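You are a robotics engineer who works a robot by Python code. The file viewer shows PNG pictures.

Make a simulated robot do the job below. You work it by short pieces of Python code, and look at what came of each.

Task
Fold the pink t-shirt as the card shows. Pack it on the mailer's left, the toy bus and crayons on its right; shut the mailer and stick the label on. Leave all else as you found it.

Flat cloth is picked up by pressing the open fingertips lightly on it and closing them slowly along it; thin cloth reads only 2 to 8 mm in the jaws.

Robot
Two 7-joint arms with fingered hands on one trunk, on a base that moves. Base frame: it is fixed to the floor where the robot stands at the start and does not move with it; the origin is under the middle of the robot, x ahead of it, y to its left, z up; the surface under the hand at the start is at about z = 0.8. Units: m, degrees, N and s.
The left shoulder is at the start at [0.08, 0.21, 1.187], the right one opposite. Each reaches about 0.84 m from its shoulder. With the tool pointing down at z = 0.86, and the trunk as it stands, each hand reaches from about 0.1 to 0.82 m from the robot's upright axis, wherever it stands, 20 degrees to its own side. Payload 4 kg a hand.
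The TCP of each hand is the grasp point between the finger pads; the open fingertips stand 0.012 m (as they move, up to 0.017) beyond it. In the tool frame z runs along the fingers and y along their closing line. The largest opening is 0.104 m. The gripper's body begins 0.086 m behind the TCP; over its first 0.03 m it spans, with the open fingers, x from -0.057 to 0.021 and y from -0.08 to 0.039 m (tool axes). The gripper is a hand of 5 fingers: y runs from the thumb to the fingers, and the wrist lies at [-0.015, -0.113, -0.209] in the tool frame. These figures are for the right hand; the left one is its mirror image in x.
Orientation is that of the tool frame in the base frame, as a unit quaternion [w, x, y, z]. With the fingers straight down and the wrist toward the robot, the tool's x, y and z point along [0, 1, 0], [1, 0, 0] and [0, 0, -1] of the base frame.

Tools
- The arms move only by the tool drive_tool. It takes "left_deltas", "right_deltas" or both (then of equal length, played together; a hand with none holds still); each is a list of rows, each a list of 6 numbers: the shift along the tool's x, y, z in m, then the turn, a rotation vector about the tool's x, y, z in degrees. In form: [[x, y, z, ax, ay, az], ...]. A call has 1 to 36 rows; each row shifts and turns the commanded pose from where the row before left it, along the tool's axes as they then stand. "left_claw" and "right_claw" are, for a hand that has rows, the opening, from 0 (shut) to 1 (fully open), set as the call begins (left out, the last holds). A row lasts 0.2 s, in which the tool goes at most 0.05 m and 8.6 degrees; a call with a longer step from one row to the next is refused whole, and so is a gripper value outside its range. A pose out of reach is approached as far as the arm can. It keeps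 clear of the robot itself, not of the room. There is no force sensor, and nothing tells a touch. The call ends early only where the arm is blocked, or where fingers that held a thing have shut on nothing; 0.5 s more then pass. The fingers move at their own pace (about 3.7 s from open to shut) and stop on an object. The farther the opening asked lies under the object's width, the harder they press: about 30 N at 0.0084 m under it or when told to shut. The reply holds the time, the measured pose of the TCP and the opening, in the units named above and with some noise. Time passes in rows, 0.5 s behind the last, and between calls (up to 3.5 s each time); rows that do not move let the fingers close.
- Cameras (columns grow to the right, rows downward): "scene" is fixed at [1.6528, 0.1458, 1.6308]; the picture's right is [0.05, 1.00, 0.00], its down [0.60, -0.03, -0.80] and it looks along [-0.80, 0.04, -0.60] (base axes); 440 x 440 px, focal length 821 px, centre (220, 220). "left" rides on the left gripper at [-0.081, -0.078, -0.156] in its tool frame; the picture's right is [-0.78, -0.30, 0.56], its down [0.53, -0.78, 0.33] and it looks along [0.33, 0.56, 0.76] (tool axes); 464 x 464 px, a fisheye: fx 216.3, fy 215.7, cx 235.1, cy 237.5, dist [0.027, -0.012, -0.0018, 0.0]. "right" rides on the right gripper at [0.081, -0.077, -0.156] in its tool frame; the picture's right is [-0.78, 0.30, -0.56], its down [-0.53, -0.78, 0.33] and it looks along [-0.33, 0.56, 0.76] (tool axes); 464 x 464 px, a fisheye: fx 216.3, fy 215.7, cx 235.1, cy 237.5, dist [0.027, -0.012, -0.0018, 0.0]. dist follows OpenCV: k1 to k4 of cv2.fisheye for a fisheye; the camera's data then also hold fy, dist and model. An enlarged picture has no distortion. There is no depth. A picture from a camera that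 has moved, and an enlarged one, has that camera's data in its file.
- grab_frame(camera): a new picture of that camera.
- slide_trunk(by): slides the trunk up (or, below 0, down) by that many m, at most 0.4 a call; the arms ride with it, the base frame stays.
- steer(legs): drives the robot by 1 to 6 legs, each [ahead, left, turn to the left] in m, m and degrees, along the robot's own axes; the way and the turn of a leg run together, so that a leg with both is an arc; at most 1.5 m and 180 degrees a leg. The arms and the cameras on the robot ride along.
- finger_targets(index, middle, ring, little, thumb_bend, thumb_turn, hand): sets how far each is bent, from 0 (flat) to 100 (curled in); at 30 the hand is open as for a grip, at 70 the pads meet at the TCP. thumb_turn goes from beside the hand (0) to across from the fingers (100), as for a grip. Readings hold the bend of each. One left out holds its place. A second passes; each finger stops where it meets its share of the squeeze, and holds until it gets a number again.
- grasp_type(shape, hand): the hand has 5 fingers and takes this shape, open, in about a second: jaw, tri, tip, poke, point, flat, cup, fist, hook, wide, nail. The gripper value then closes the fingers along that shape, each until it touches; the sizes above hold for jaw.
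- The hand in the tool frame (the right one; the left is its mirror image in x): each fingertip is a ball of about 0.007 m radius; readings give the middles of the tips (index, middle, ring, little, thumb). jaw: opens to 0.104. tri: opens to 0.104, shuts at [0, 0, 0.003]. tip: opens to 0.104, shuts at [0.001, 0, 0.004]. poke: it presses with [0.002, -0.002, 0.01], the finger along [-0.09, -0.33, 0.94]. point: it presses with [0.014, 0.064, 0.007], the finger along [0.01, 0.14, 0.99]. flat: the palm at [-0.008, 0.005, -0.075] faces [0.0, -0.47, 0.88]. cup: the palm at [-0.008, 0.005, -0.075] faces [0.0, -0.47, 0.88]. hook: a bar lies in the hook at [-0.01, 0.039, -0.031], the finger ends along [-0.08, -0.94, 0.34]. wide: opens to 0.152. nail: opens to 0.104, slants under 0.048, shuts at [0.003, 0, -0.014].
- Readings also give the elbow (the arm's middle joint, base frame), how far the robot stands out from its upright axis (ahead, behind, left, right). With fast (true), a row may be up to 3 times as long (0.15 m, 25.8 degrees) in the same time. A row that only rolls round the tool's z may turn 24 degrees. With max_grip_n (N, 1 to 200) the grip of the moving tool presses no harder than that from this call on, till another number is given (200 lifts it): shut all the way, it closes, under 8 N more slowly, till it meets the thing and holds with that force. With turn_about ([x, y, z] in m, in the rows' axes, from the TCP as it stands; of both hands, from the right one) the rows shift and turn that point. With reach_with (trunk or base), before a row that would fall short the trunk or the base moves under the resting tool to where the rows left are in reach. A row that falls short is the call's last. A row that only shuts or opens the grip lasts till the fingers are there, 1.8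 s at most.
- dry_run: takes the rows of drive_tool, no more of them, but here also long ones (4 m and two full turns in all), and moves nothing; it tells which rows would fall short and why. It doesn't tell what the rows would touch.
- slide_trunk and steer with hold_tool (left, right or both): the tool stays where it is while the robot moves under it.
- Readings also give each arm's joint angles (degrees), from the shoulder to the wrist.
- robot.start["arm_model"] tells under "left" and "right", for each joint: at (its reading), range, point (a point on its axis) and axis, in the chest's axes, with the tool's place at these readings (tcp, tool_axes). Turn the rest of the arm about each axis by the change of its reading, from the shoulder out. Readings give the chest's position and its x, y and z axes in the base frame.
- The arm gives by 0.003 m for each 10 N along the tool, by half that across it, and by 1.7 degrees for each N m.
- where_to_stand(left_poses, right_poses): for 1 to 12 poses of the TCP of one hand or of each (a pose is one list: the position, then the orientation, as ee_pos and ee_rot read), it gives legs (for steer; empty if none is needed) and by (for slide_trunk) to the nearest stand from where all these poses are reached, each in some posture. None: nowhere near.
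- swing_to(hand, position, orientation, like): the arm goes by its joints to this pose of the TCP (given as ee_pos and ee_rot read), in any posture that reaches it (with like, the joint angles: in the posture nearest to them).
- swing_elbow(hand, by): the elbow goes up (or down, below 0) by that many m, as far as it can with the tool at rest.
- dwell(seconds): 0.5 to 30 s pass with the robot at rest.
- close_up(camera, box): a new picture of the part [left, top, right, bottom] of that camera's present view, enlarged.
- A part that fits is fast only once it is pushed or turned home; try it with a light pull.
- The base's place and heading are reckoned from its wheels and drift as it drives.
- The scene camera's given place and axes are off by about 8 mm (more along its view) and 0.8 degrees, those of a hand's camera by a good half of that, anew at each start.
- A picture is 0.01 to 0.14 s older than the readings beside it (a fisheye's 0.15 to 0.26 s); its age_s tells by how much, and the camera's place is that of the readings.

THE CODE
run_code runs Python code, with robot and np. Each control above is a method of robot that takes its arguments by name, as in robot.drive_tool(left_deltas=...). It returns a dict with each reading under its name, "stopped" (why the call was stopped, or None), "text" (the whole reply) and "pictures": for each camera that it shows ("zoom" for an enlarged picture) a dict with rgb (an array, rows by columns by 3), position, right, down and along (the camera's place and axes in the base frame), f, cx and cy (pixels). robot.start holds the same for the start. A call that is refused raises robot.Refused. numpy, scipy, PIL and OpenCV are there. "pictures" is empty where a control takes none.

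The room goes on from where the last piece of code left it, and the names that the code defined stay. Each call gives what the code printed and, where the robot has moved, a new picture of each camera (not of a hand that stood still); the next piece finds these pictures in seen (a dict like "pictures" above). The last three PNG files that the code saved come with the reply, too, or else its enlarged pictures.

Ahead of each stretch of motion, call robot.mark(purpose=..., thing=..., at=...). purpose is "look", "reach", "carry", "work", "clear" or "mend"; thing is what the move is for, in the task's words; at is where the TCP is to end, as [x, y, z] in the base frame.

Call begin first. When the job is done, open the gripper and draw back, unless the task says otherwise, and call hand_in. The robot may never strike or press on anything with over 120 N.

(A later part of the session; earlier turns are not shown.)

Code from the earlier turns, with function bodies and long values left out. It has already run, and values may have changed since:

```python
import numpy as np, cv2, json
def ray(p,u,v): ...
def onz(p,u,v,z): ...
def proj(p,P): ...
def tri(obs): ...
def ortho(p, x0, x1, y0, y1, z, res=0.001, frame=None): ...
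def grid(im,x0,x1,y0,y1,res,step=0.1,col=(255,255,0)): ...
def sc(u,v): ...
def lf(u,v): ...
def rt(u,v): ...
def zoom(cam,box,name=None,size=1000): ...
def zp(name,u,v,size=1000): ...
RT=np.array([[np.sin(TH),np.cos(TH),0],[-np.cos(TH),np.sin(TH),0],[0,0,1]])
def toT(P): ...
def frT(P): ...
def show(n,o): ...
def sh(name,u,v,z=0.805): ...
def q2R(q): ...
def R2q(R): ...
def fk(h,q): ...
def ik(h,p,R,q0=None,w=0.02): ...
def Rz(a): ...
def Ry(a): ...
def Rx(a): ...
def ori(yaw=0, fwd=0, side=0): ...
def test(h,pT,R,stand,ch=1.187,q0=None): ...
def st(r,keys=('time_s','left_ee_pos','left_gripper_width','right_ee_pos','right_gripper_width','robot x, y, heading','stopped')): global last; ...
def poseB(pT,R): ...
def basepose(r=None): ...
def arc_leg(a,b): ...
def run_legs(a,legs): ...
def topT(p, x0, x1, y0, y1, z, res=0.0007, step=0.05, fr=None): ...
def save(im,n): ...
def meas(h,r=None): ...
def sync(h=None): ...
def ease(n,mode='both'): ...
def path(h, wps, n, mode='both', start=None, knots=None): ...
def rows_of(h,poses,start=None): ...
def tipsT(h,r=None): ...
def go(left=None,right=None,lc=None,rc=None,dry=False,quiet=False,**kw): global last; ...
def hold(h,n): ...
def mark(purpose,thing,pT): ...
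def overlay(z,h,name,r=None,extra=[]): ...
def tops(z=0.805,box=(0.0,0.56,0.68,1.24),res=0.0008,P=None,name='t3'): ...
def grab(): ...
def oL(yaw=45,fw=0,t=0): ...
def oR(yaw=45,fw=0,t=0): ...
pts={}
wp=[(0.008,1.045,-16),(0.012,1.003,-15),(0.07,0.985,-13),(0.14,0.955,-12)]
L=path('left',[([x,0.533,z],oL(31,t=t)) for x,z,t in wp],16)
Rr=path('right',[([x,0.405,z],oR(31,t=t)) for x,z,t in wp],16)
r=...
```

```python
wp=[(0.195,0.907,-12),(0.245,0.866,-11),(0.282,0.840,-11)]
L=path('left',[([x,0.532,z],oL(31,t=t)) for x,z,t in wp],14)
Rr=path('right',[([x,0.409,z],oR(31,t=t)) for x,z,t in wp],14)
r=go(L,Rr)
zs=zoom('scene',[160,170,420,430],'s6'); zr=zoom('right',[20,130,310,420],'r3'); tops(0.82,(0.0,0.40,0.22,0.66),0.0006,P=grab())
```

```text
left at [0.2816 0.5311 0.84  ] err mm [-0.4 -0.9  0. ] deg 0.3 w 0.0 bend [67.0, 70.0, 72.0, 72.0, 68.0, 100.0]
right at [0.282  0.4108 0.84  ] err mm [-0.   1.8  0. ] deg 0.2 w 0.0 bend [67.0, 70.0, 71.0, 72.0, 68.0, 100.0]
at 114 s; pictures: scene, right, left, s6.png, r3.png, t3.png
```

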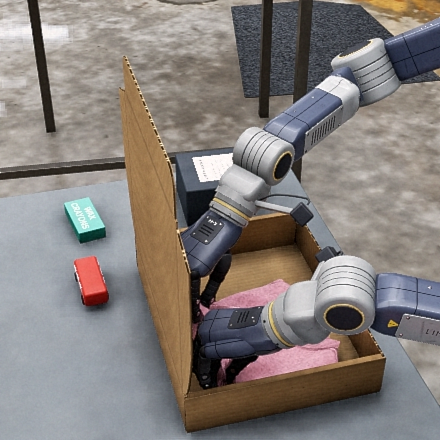

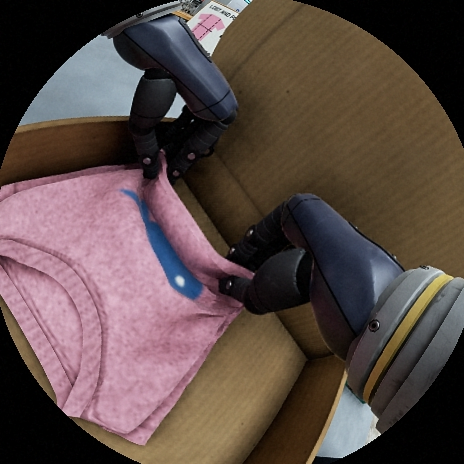

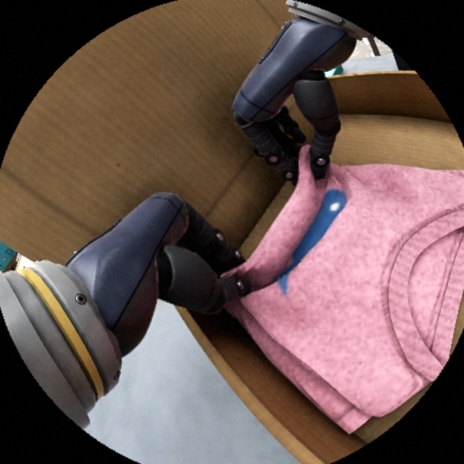

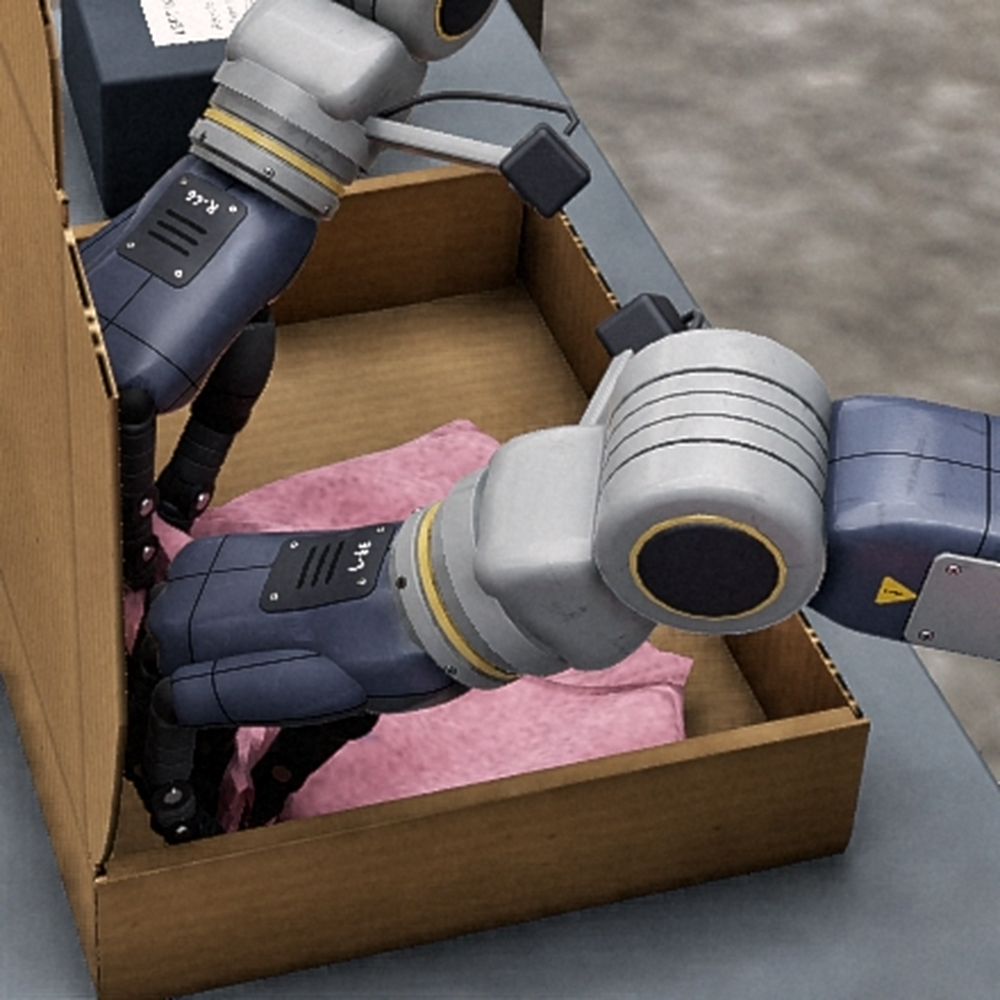

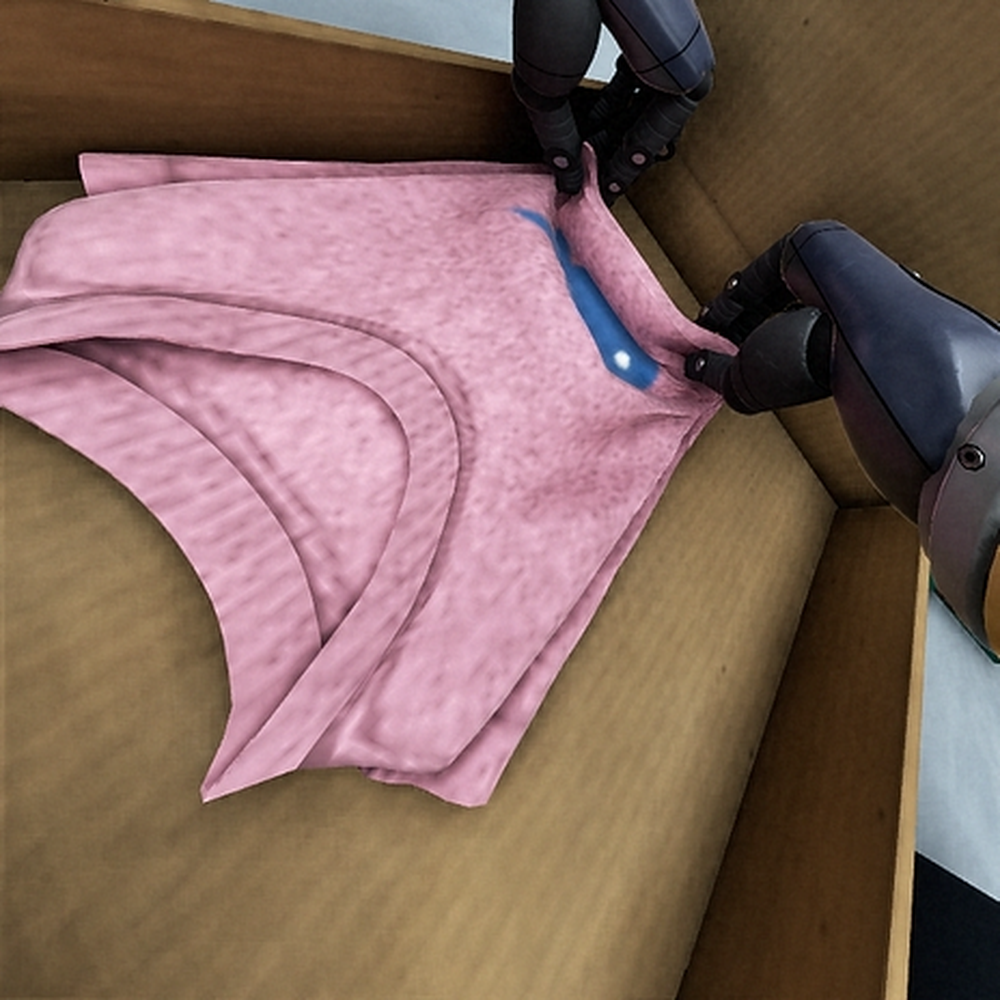

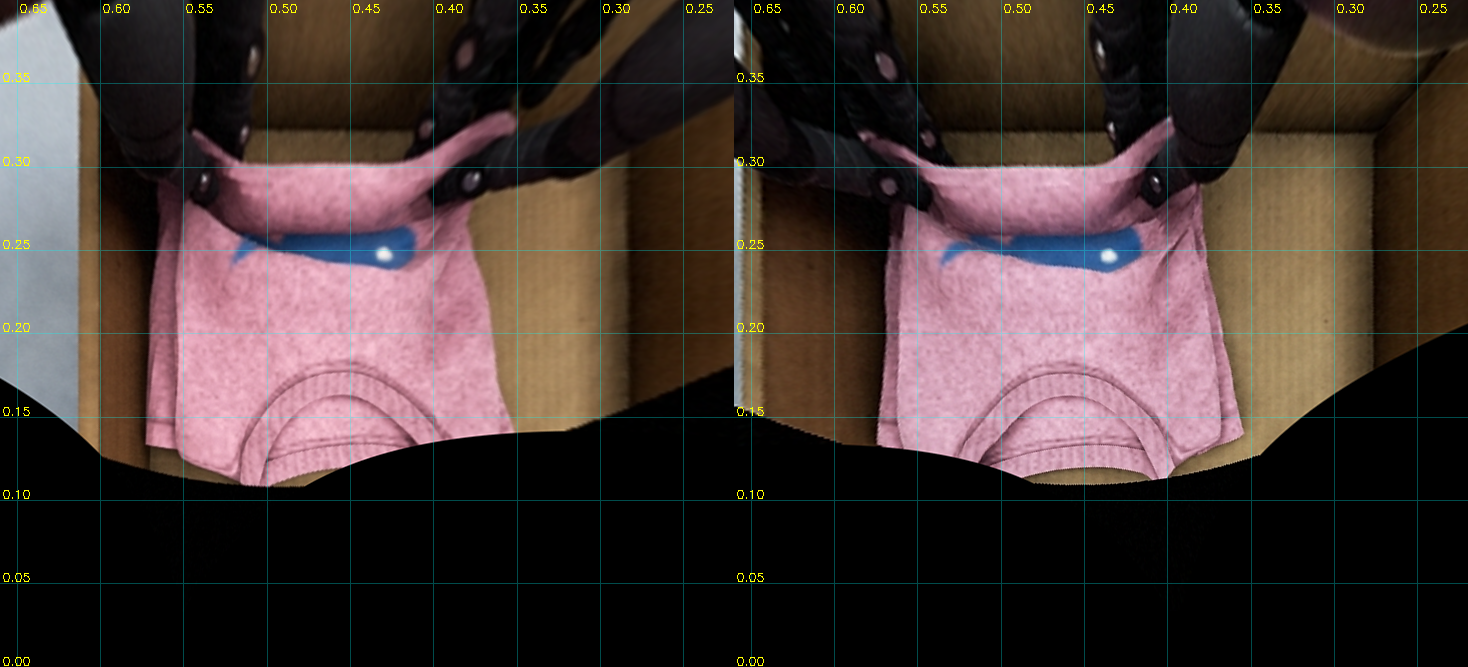

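```python
mark('clear','pink t-shirt',[0.27,0.405,0.89])
L=path('left',[([0.278,0.530,0.840],oL(31,t=-14))],4,'lin'); L+=path('left',[([0.281,0.528,0.862],oL(31,t=-17)),([0.272,0.529,0.895],oL(31,t=-17))],6,start=L[-1])
Rr=path('right',[([0.278,0.410,0.840],oR(31,t=-14))],4,'lin'); Rr+=path('right',[([0.281,0.411,0.862],oR(31,t=-17)),([0.272,0.409,0.895],oR(31,t=-17))],6,start=Rr[-1])
r=go(L,Rr,lc=0.22,rc=0.22)
zs=zoom('scene',[160,170,420,430],'s6'); zr=zoom('right',[40,130,310,400],'r3'); tops(0.82,(0.05,0.40,0.22,0.66),0.0006,P=grab())
```

```text
left at [0.273  0.5305 0.8944] err mm [ 1.   1.5 -0.6] deg 0.3 w 0.0206 bend [61.0, 61.0, 61.0, 61.0, 63.0, 100.0]
right at [0.2726 0.4095 0.8949] err mm [ 0.6  0.5 -0.1] deg 0.1 w 0.0211 bend [61.0, 61.0, 61.0, 62.0, 61.0, 100.0]
at 117 s; pictures: scene, right, left, s6.png, r3.png, t3.png
```

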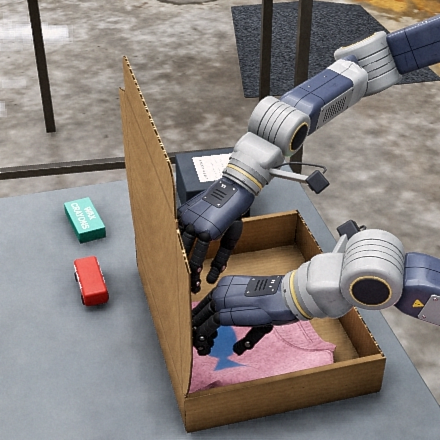

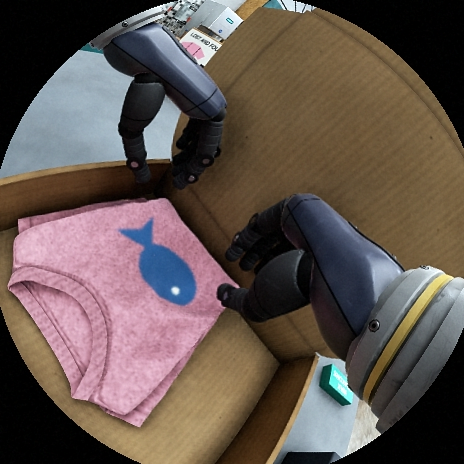

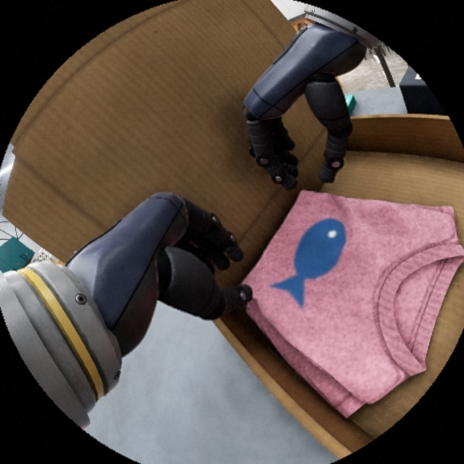

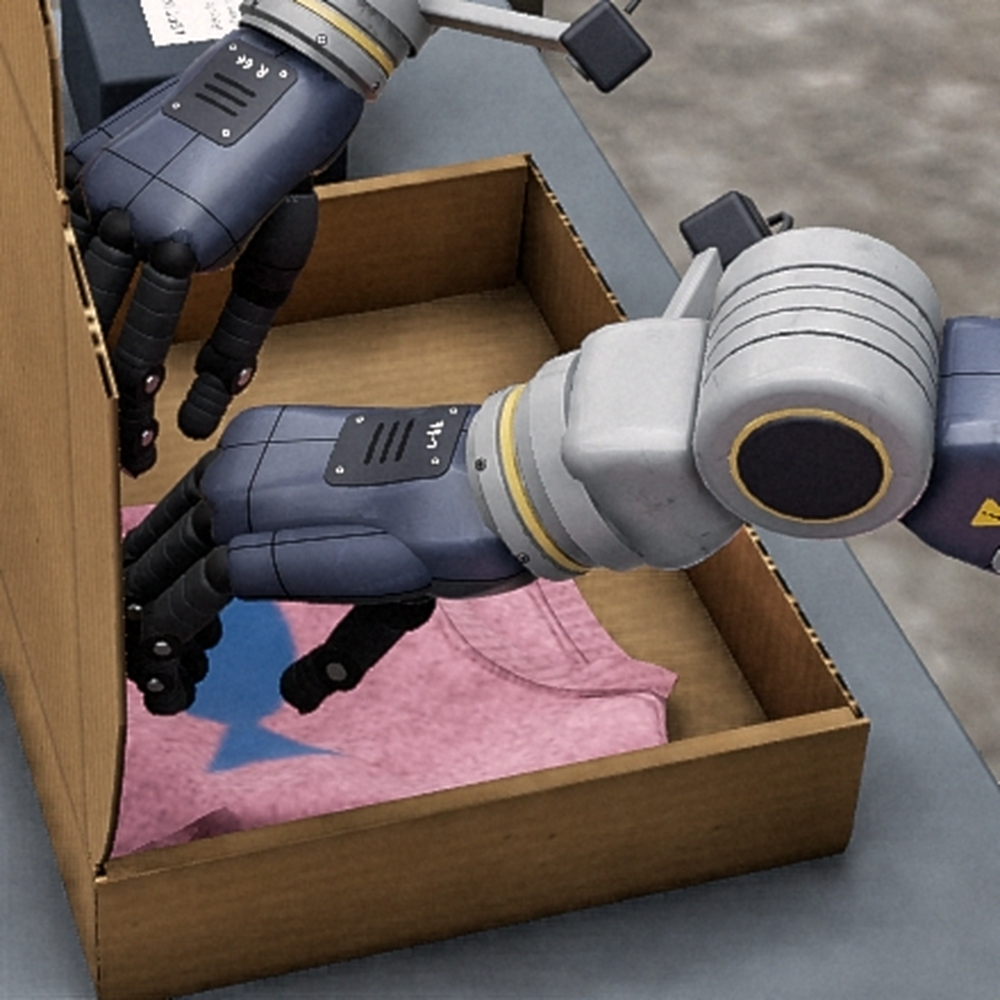

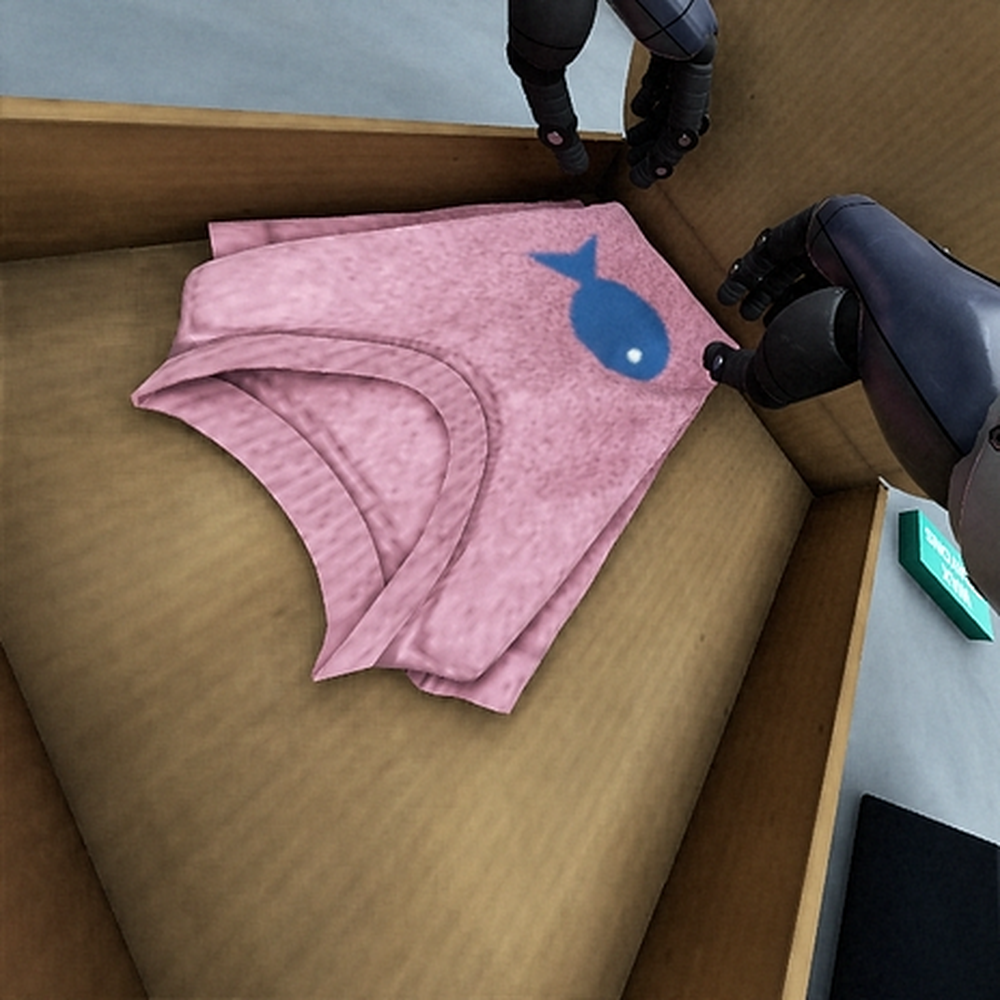

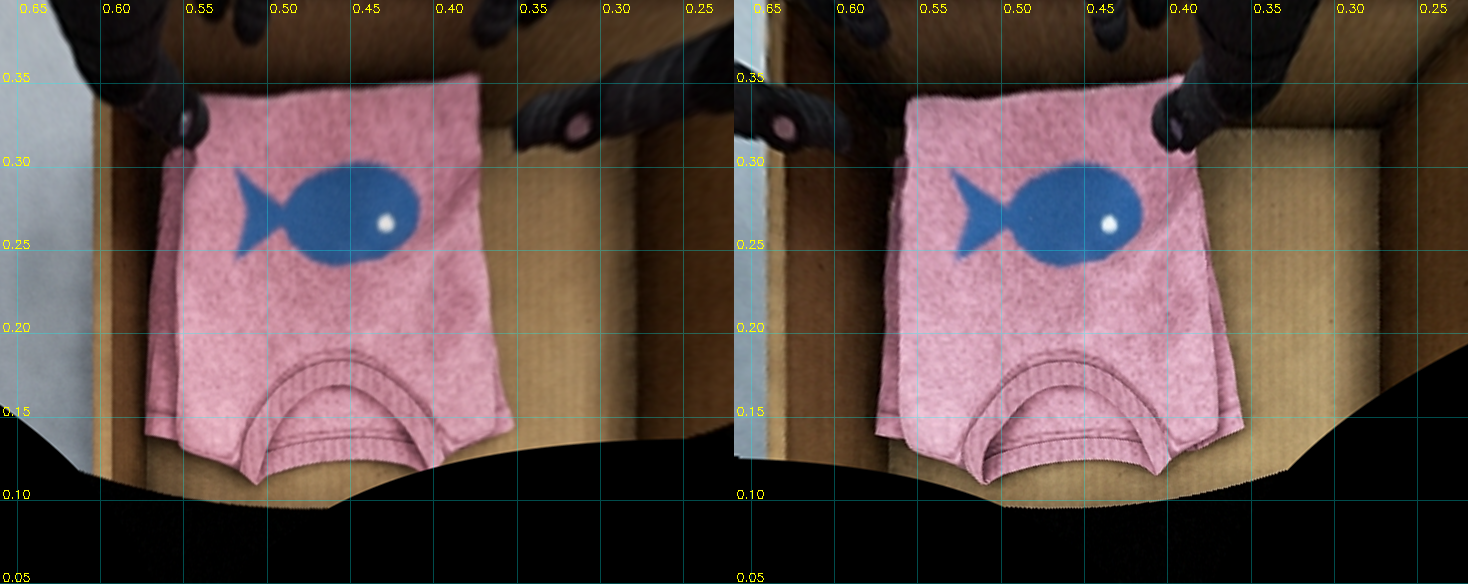

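```python
S7=dict(seen)
zl=zoom('left',[235,175,464,430],'l7'); zr=zoom('right',[0,175,250,440],'r7')
def stereo(P,box,zs,res=0.001,win=15,fr=None):
    # plane sweep between the two hand cameras
    best=None; cost=[]
    for z in zs:
        a=[cv2.cvtColor(topT(p,*box,z,res,0),cv2.COLOR_RGB2GRAY).astype(np.float32) for p in P]
        a=[cv2.GaussianBlur(x,(0,0),0.8)-cv2.GaussianBlur(x,(0,0),5) for x in a]
        f=lambda x:cv2.GaussianBlur(x,(0,0),win/2.5)
        cost.append(f(a[0]*a[1])/np.sqrt(f(a[0]**2)*f(a[1]**2)+1e-6))
    cost=np.array(cost); return np.array(zs)[cost.argmax(0)],cost.max(0)
zs_=np.arange(0.800,0.866,0.002); box=(0.09,0.35,0.33,0.59)
Hh,Cc=stereo([zl,zr],box,zs_)
for i in range(10,Hh.shape[0],20): print('%.2f'%(box[1]-i*0.001),' '.join(('%3d'%round((Hh[i,j]-0.8)*1000) if Cc[i,j]>0.5 else '  .') for j in range(10,Hh.shape[1],15)))
print([round(box[3]-j*0.001,3) for j in range(10,Hh.shape[1],15)])
```

```text
0.34   .   .   .  36  36  34  32  34  30  36  36  40  42   .   .   .   .
0.32   .  28   .  48  46  42  38  40  40  42  44  48  50  50   .   .   .
0.30  22   8   .  54  54  56  40  54  60  58  60  40   .   .   .   .   .
0.28  22  22   .  42  36  34  30  30  32  34  34  34  36  34  34   .   8
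0.26  24  24   .  40  34  32  28  28  14  30  30  30  36  34  28   .   8
0.24  22  24   .  38  34  30  28  28  28  32  32   .  34  30  30   .  34
0.22  18   .  32  32  32  30  30  28  30  36  38   .  30  34   .  22  22
0.20  18   .  46  32  28  30  30  30  32  36  34  30  30  36   .  18  36
0.18  20   0  50  32  28  28  30  32  32  28  28  30  34  36   .  18   .
0.16  22  24  32  34  30  30  28  28  20  20  22  28  30   .   .  22  22
0.14  24  26  28  32  32  32  26  16  16  16  20  26  28  30  30  26  24
0.12  12  14  26  28  30  32  20  18  16  16  18  26  28  26  12  10   .
0.10   .   .  10   .   .   .  22  12  12  12  10  22   .   .   .   .   .
[0.58, 0.565, 0.55, 0.535, 0.52, 0.505, 0.49, 0.475, 0.46, 0.445, 0.43, 0.415, 0.4, 0.385, 0.37, 0.355, 0.34]
at 117 s; pictures: l7.png, r7.png
```

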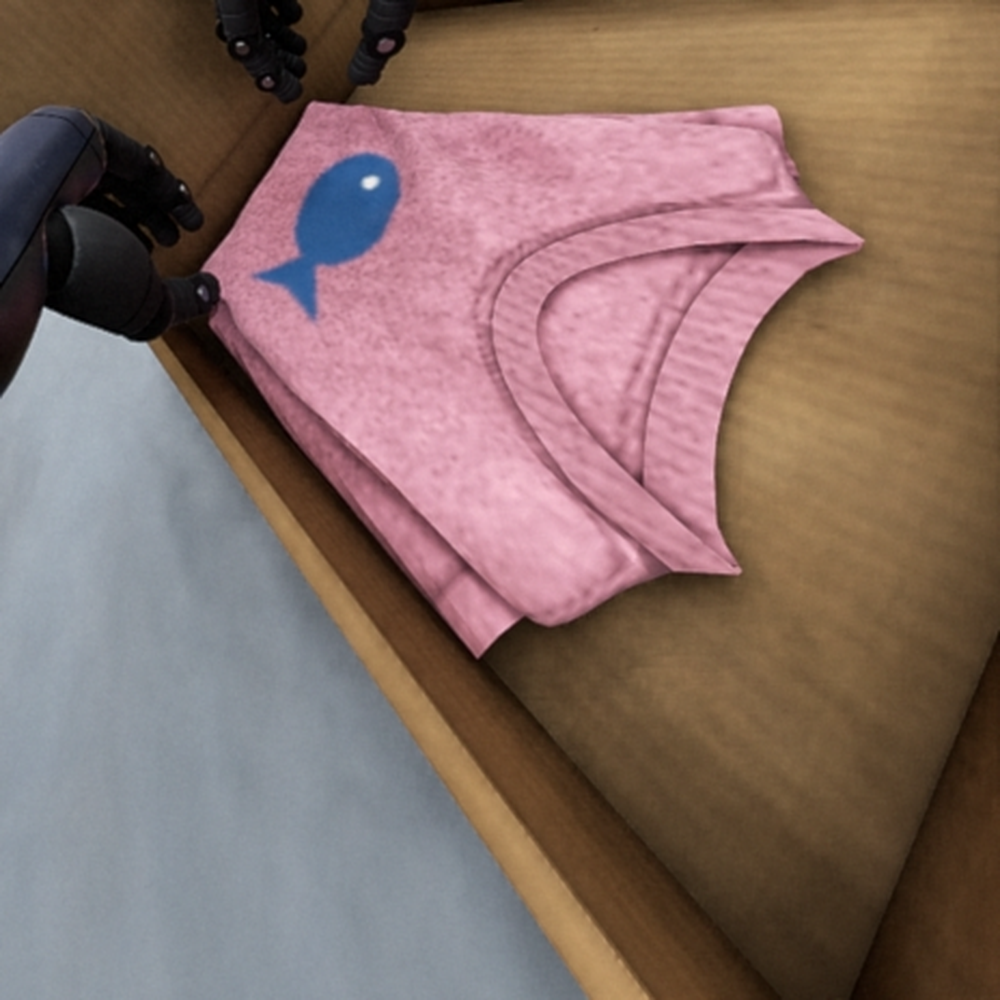

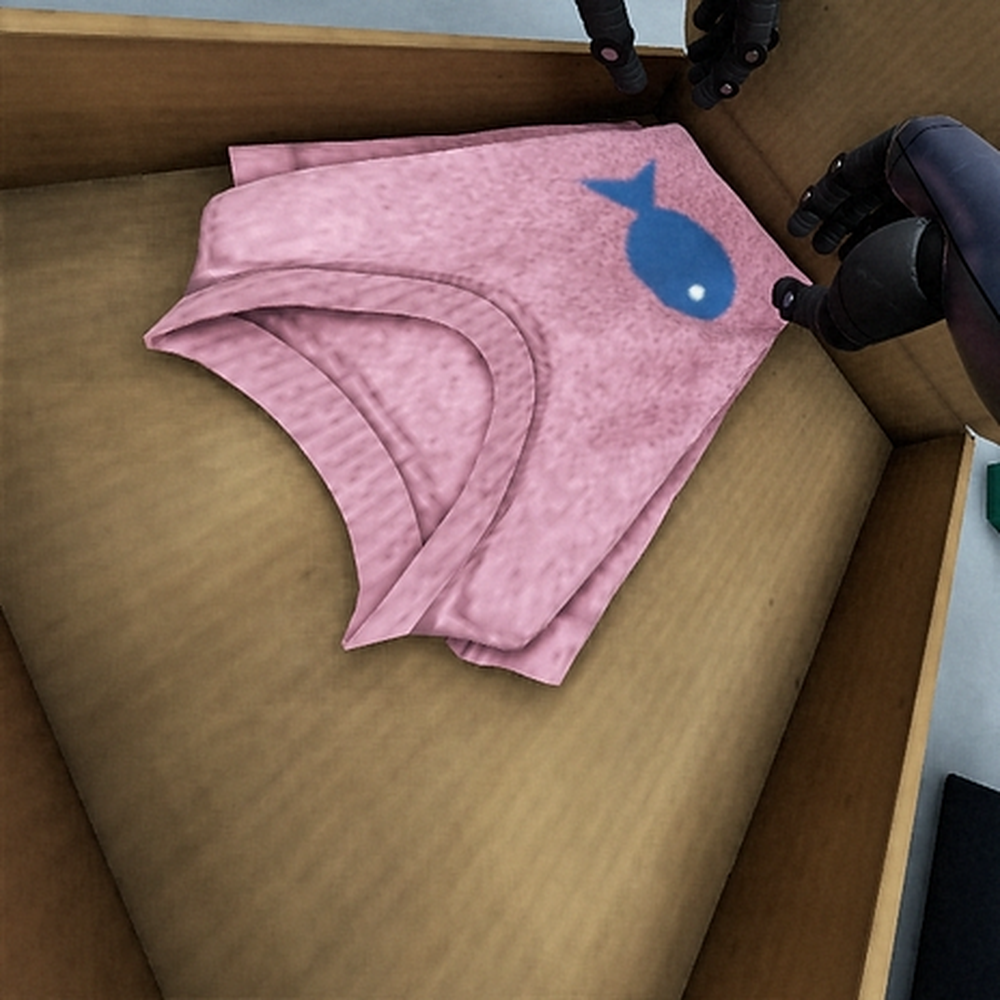

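```python
for n,(a,b) in dict(eye=((371,183),(697,292)),tailfar=((255,278),(654,158)),tailnear=((314,321),(582,181)),foldR=((312,102),(812,284)),hemL=((478,659),(229,146)),hemR=((772,106),(558,686)),neckL=((741,571),(146,344)),neckR=((864,243),(344,651)),shL=((545,626),(205,205)),shR=((765,130),(520,648))).items():
    X,e=tri([zp('l7',*a),zp('r7',*b)]); print(n,toT(X),np.round(e[0],4))
print('floor BR',sh('r7',891,447,0.8035),'top BR',sh('r7',966,435,0.864))
for x in [0.32,0.33,0.336]:
    out=[]
    for (u,v) in [(680,124),(745,205),(808,280)]:
        p,a,b=zp('r7',u,v); d=RT.T@ray(p,a,b); o=toT(p['position']); out.append(o+d*(x-o[0])/d[0])
    print(x,np.array(out))
zoom('scene',[170,290,290,410],'s7')
```

```text
eye [0.2588 0.4336 0.8297] 0.0005
tailfar [0.2811 0.5191 0.8393] 0.0014
tailnear [0.2376 0.5191 0.8332] 0.0004
foldR [0.3238 0.3937 0.8466] 0.0004
hemL [0.1395 0.5724 0.8238] 0.0004
hemR [0.1435 0.3546 0.8226] 0.0002
neckL [0.1101 0.5066 0.8252] 0.0002
neckR [0.1155 0.4061 0.8259] 0.0
shL [0.1305 0.5517 0.8201] 0.0011
shR [0.1407 0.3738 0.8325] 0.0005
floor BR [0.336  0.2616 0.8035] top BR [0.3378 0.2573 0.864 ]
0.32 [[0.32   0.5416 0.8398]
 [0.32   0.4649 0.844 ]
 [0.32   0.3979 0.8497]]
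0.33 [[0.33   0.548  0.8303]
 [0.33   0.4673 0.8348]
 [0.33   0.3968 0.8407]]
0.336 [[0.336  0.5519 0.8246]
 [0.336  0.4688 0.8292]
 [0.336  0.3962 0.8354]]
at 117 s; pictures: s7.png
```

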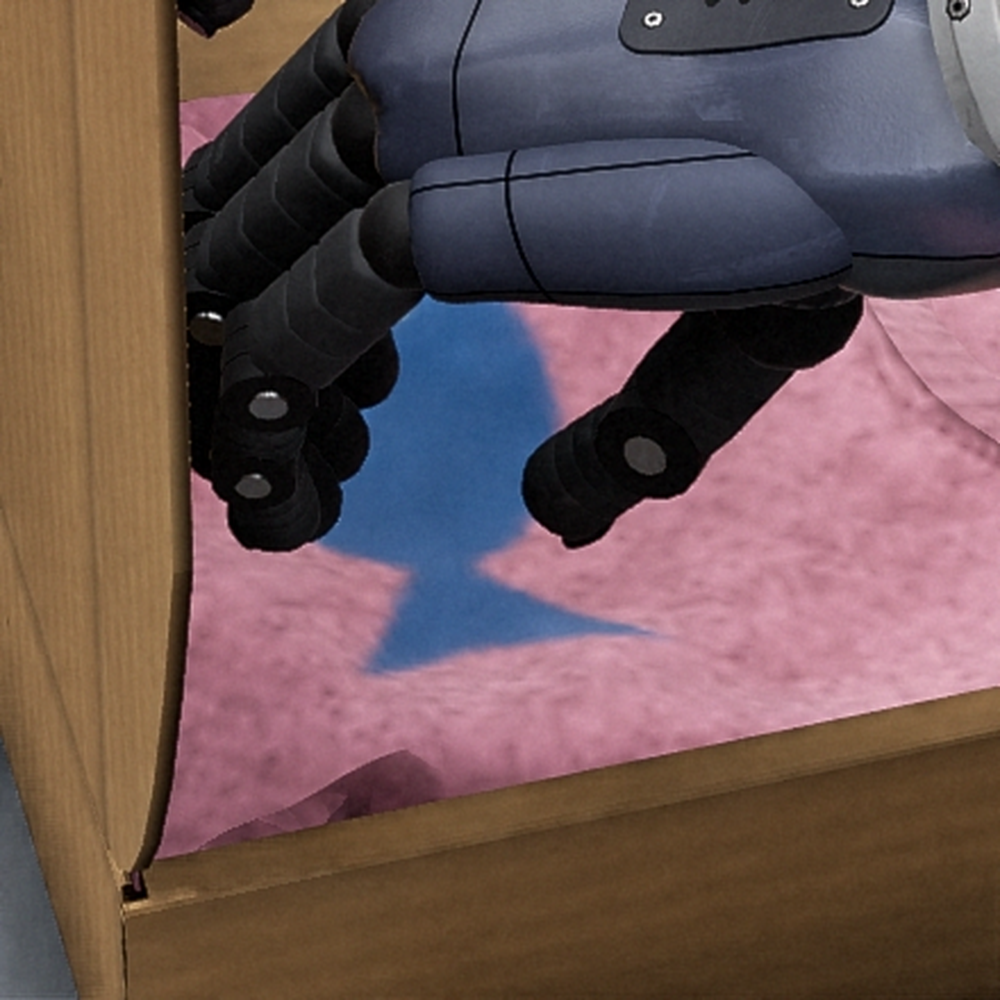

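```python
mark('work','pink t-shirt (pat it flat)',[0.311,0.465,0.831])
L=path('left',[([0.24,0.58,0.93],oL(38,t=-14)),([0.17,0.68,0.98],oL(50,t=-10))],10)
Rr=path('right',[([0.272,0.415,0.897],oR(26,t=-20)),([0.295,0.455,0.885],oR(4,t=-31)),([0.310,0.465,0.862],oR(0,t=-33)),([0.311,0.465,0.831],None)],15,knots=[0.22,0.55,0.75,1])
r=go(L,Rr,dry=True)
if 'every row is in reach' in r['text']:
    r=go(L,Rr,rc=0.0); print(toT(last['right_elbow']))
    zoom('left',[200,100,420,320],'l3')
```

```text
left rows 15 max step 0.025 2.8
right rows 15 max step 0.014 5.7
every row is in reach
left fingertips at the last pose, as now bent (base frame): [[1.017, 0.305, 0.979], [1.031, 0.294, 0.979], [1.044, 0.285, 0.982], [1.056, 0.275, 0.995], [1.045, 0.331, 0.973]]
right fingertips at the last pose, as now bent (base frame): [[0.862, 0.117, 0.839], [0.846, 0.114, 0.838], [0.83, 0.112, 0.842], [0.814, 0.114, 0.853], [0.85, 0.148, 0.818]]
left at [0.1698 0.6809 0.9798] err mm [-0.2  0.9 -0.2] deg 0.2 w 0.0214 bend [61.0, 61.0, 61.0, 61.0, 62.0, 100.0]
right at [0.3112 0.465  0.8312] err mm [ 0.2 -0.   0.2] deg 0.3 w 0.0 bend [70.0, 71.0, 72.0, 72.0, 74.0, 100.0]
[-0.1063  0.2311  0.962 ]
at 122 s; pictures: scene, right, left, l3.png
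```

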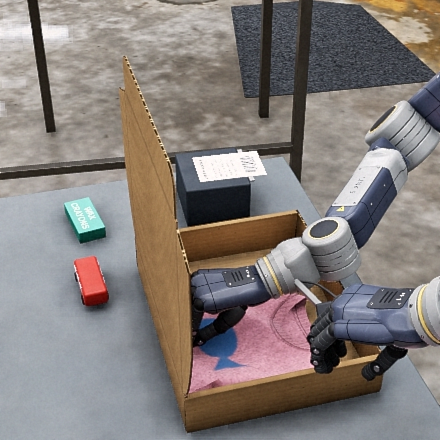

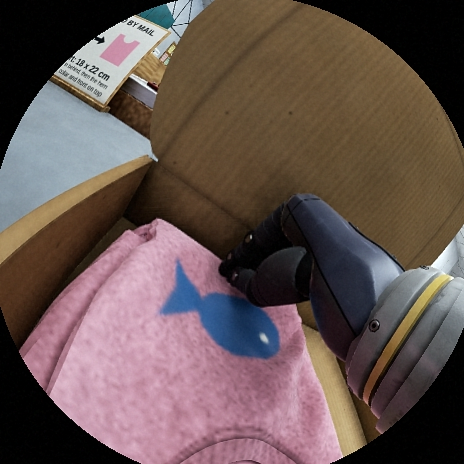

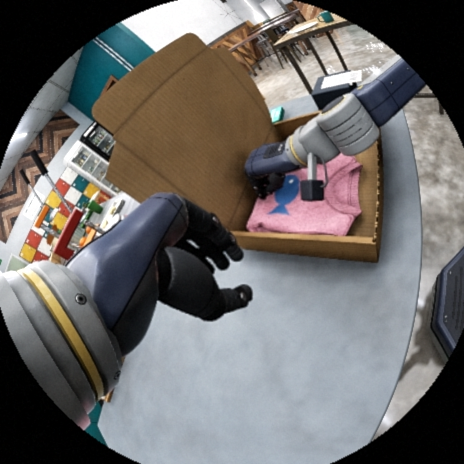

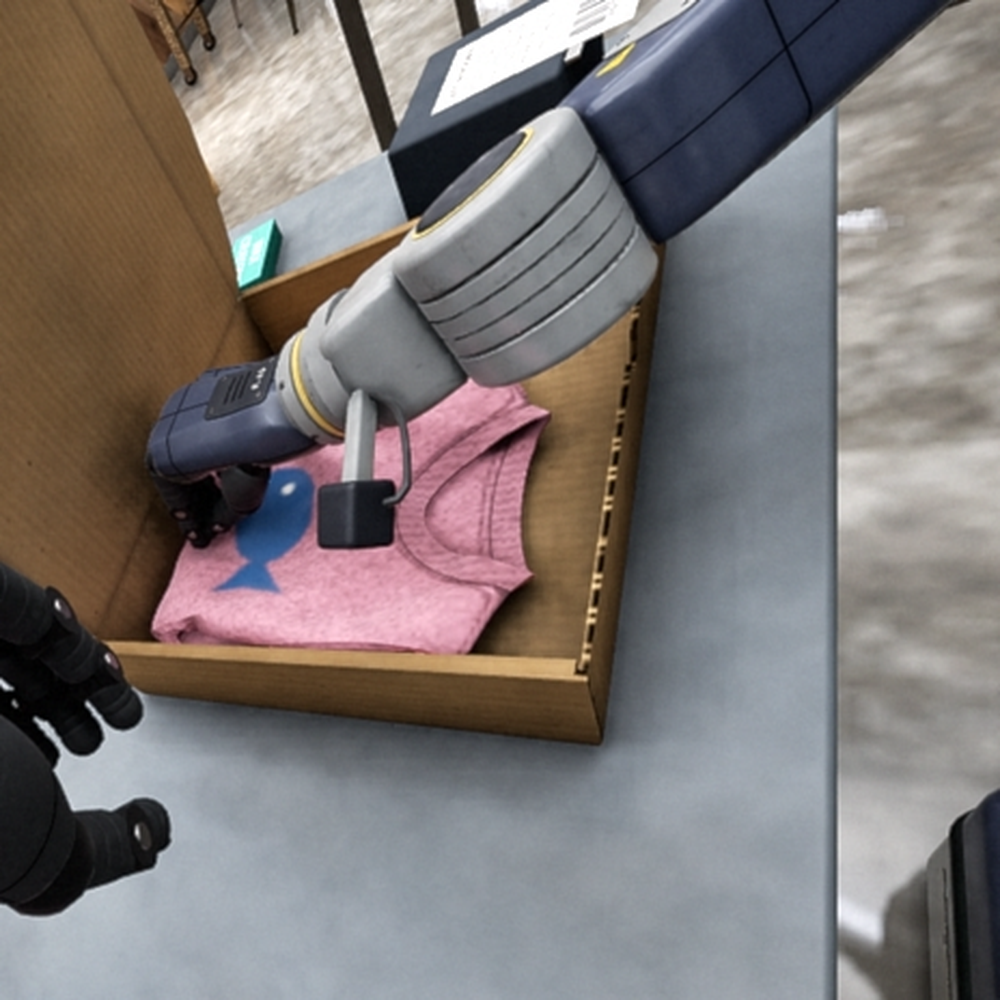

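```python
mark('mend','pink t-shirt (tuck the hem corner in)',[0.182,0.372,0.816])
Rr=path('right',[([0.306,0.46,0.868],oR(0,t=-31)),([0.245,0.39,0.885],oR(2,t=-12)),([0.182,0.338,0.868],oR(4,t=0))],12,knots=[0.25,0.62,1])
r=go(None,Rr,rc=0.44); print(tipsT('right'))
zl=zoom('left',[235,135,385,285],'l7'); zr=zoom('right',[90,110,330,350],'r7')
```

```text
right at [0.1818 0.3385 0.8682] err mm [-0.2  0.5  0.2] deg 0.3 w 0.0451 bend [53.0, 52.0, 52.0, 52.0, 53.0, 100.0]
[[0.2117 0.3471 0.8646]
 [0.2127 0.3288 0.8643]
 [0.2143 0.3135 0.8669]
 [0.2171 0.2992 0.8803]
 [0.1508 0.3366 0.8654]]
at 125 s; pictures: scene, right, l7.png, r7.png
```

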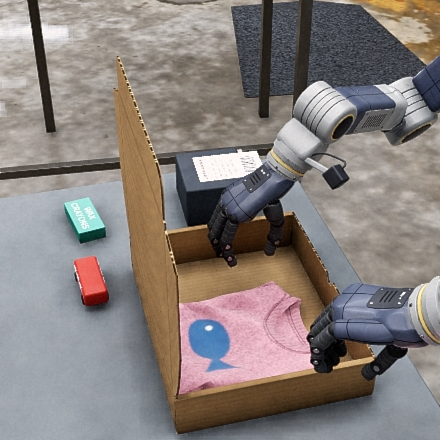

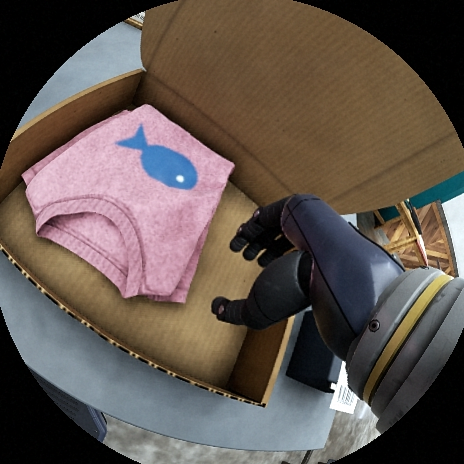

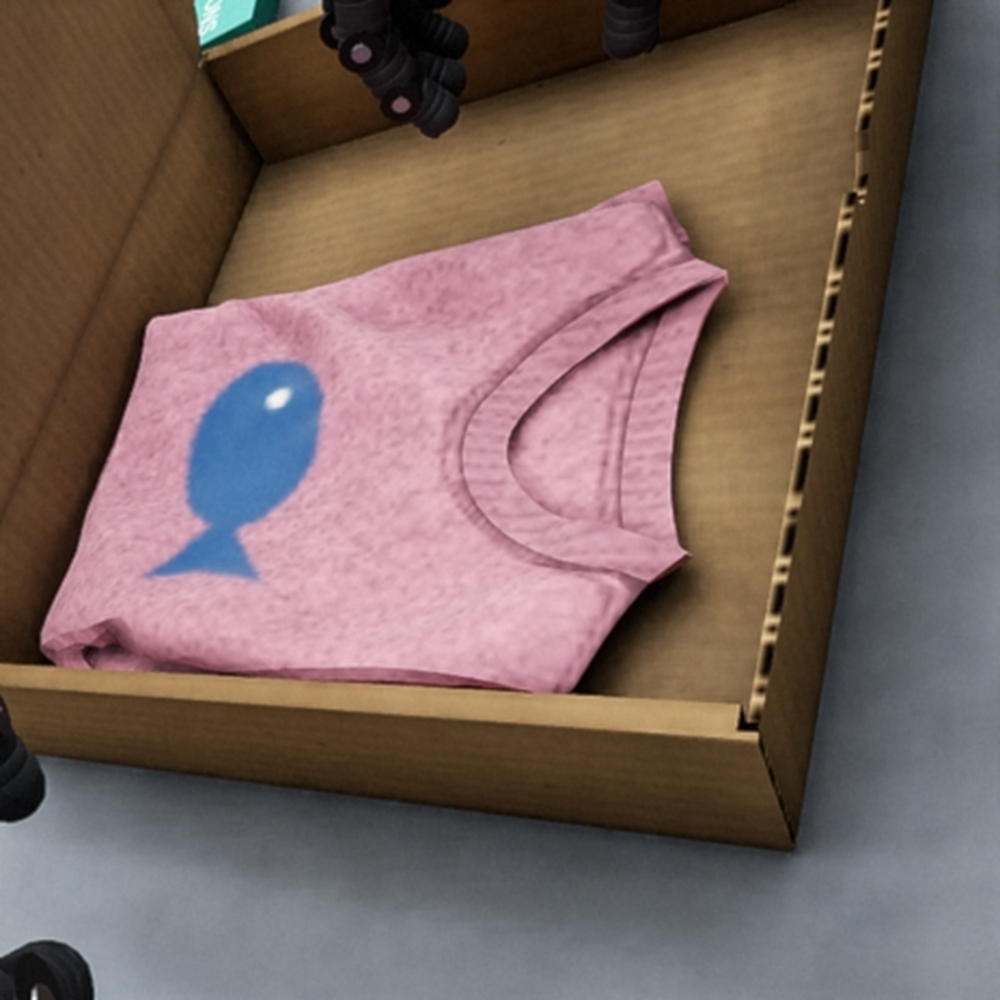

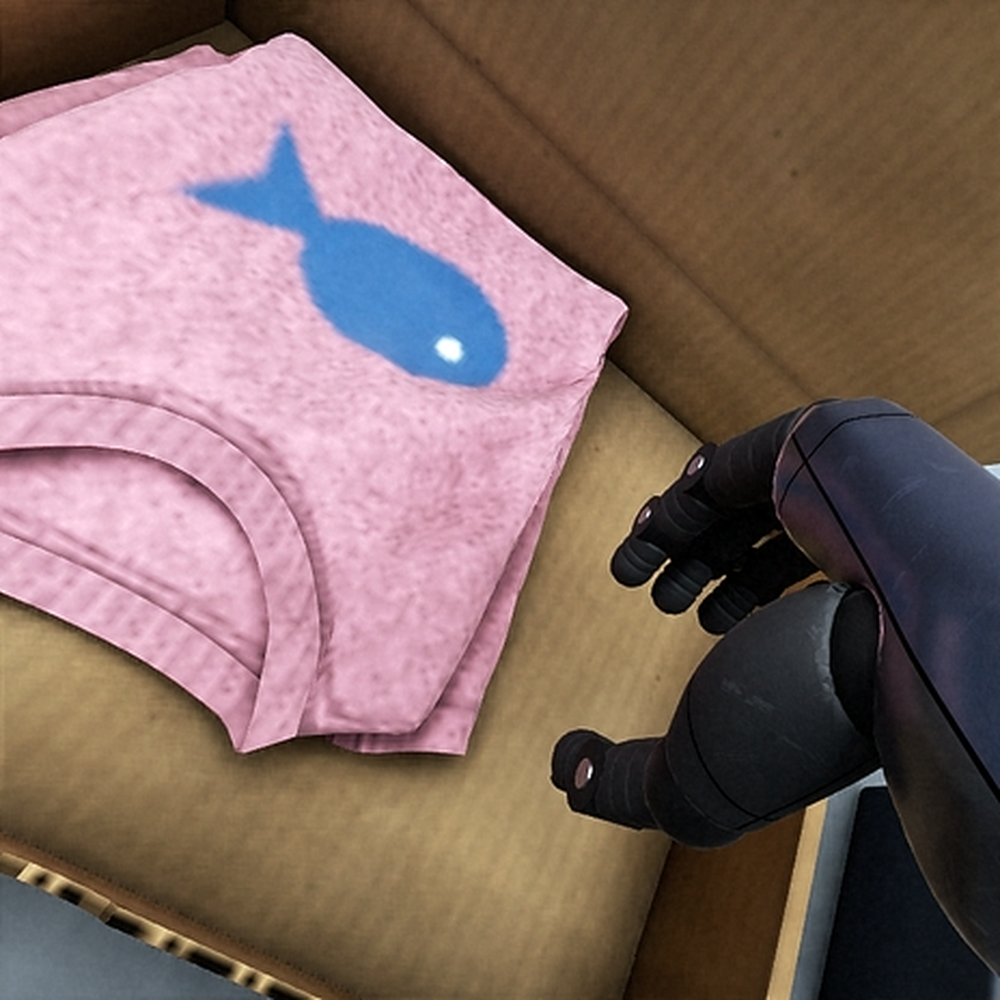

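```python
P=grab()
for n,(a,b) in dict(eye=((279,397),(449,349)),tailfar=((143,576),(286,123)),tailnear=((260,580),(180,190)),foldR=((149,320),(626,305)),foldL=((40,640),(290,35)),hemR=((656,181),(465,754)),neckR=((727,272),(240,753))).items():
    X,e=tri([zp('l7',*a),zp('r7',*b)]); print(n,toT(X),np.round(e[0],4))
print('FLt',sh('l7',757,733,0.864),'FLb',sh('l7',795,851,0.8005),'floorBR',sh('l7',263,163,0.8035))
save(np.hstack([topT(P['right'],0.05,0.40,0.22,0.66,z,0.0006) for z in (0.818,0.864)]),'t3')
```

```text
eye [0.2706 0.4329 0.8227] 0.0003
tailfar [0.298  0.5197 0.8299] 0.0009
tailnear [0.2492 0.5204 0.8265] 0.0004
foldR [0.3412 0.3898 0.8365] 0.0007
foldL [0.3406 0.5468 0.8256] 0.002
hemR [0.1534 0.3522 0.8138] 0.0
neckR [0.124  0.407  0.8197] 0.0003
FLt [0.089  0.5863 0.864 ] FLb [0.0888 0.5881 0.8005] floorBR [0.3425 0.2602 0.8035]
at 125 s; pictures: t3.png
```

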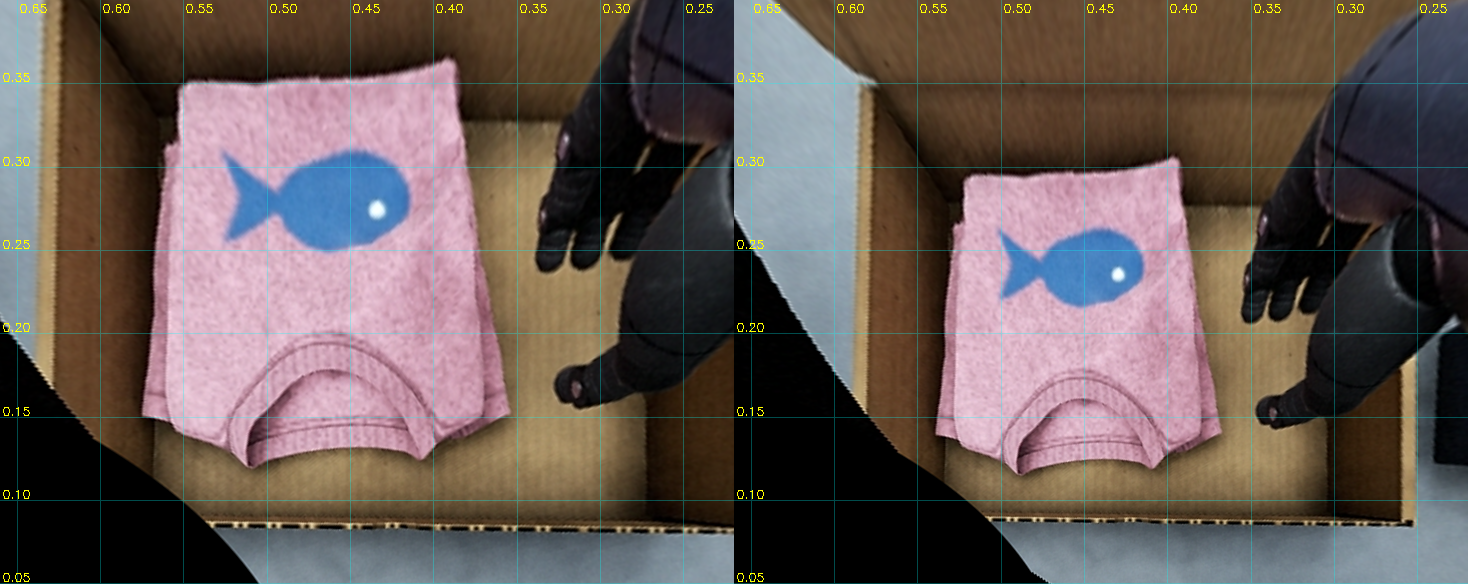

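```python
Rr=path('right',[([0.190,0.339,0.828],oR(4)),([0.190,0.342,0.8168],oR(4)),([0.190,0.358,0.8168],oR(2)),([0.190,0.378,0.8195],oR(-3))],16,knots=[0.25,0.42,0.7,1])
r=go(None,Rr); print(tipsT('right'))
zl=zoom('left',[235,135,385,285],'l7'); zr=zoom('right',[90,110,330,350],'r7'); P=grab(); save(topT(P['right'],0.05,0.40,0.22,0.66,0.818,0.0005),'t3')
```

```text
right at [0.1899 0.3783 0.8199] err mm [-0.1  0.3  0.4] deg 0.4 w 0.0451 bend [53.0, 52.0, 52.0, 52.0, 53.0, 100.0]
[[0.2206 0.3833 0.8162]
 [0.2194 0.365  0.8159]
 [0.2191 0.3496 0.8186]
 [0.2203 0.3351 0.832 ]
 [0.1588 0.3801 0.8172]]
at 130 s; pictures: scene, right, l7.png, r7.png, t3.png
```

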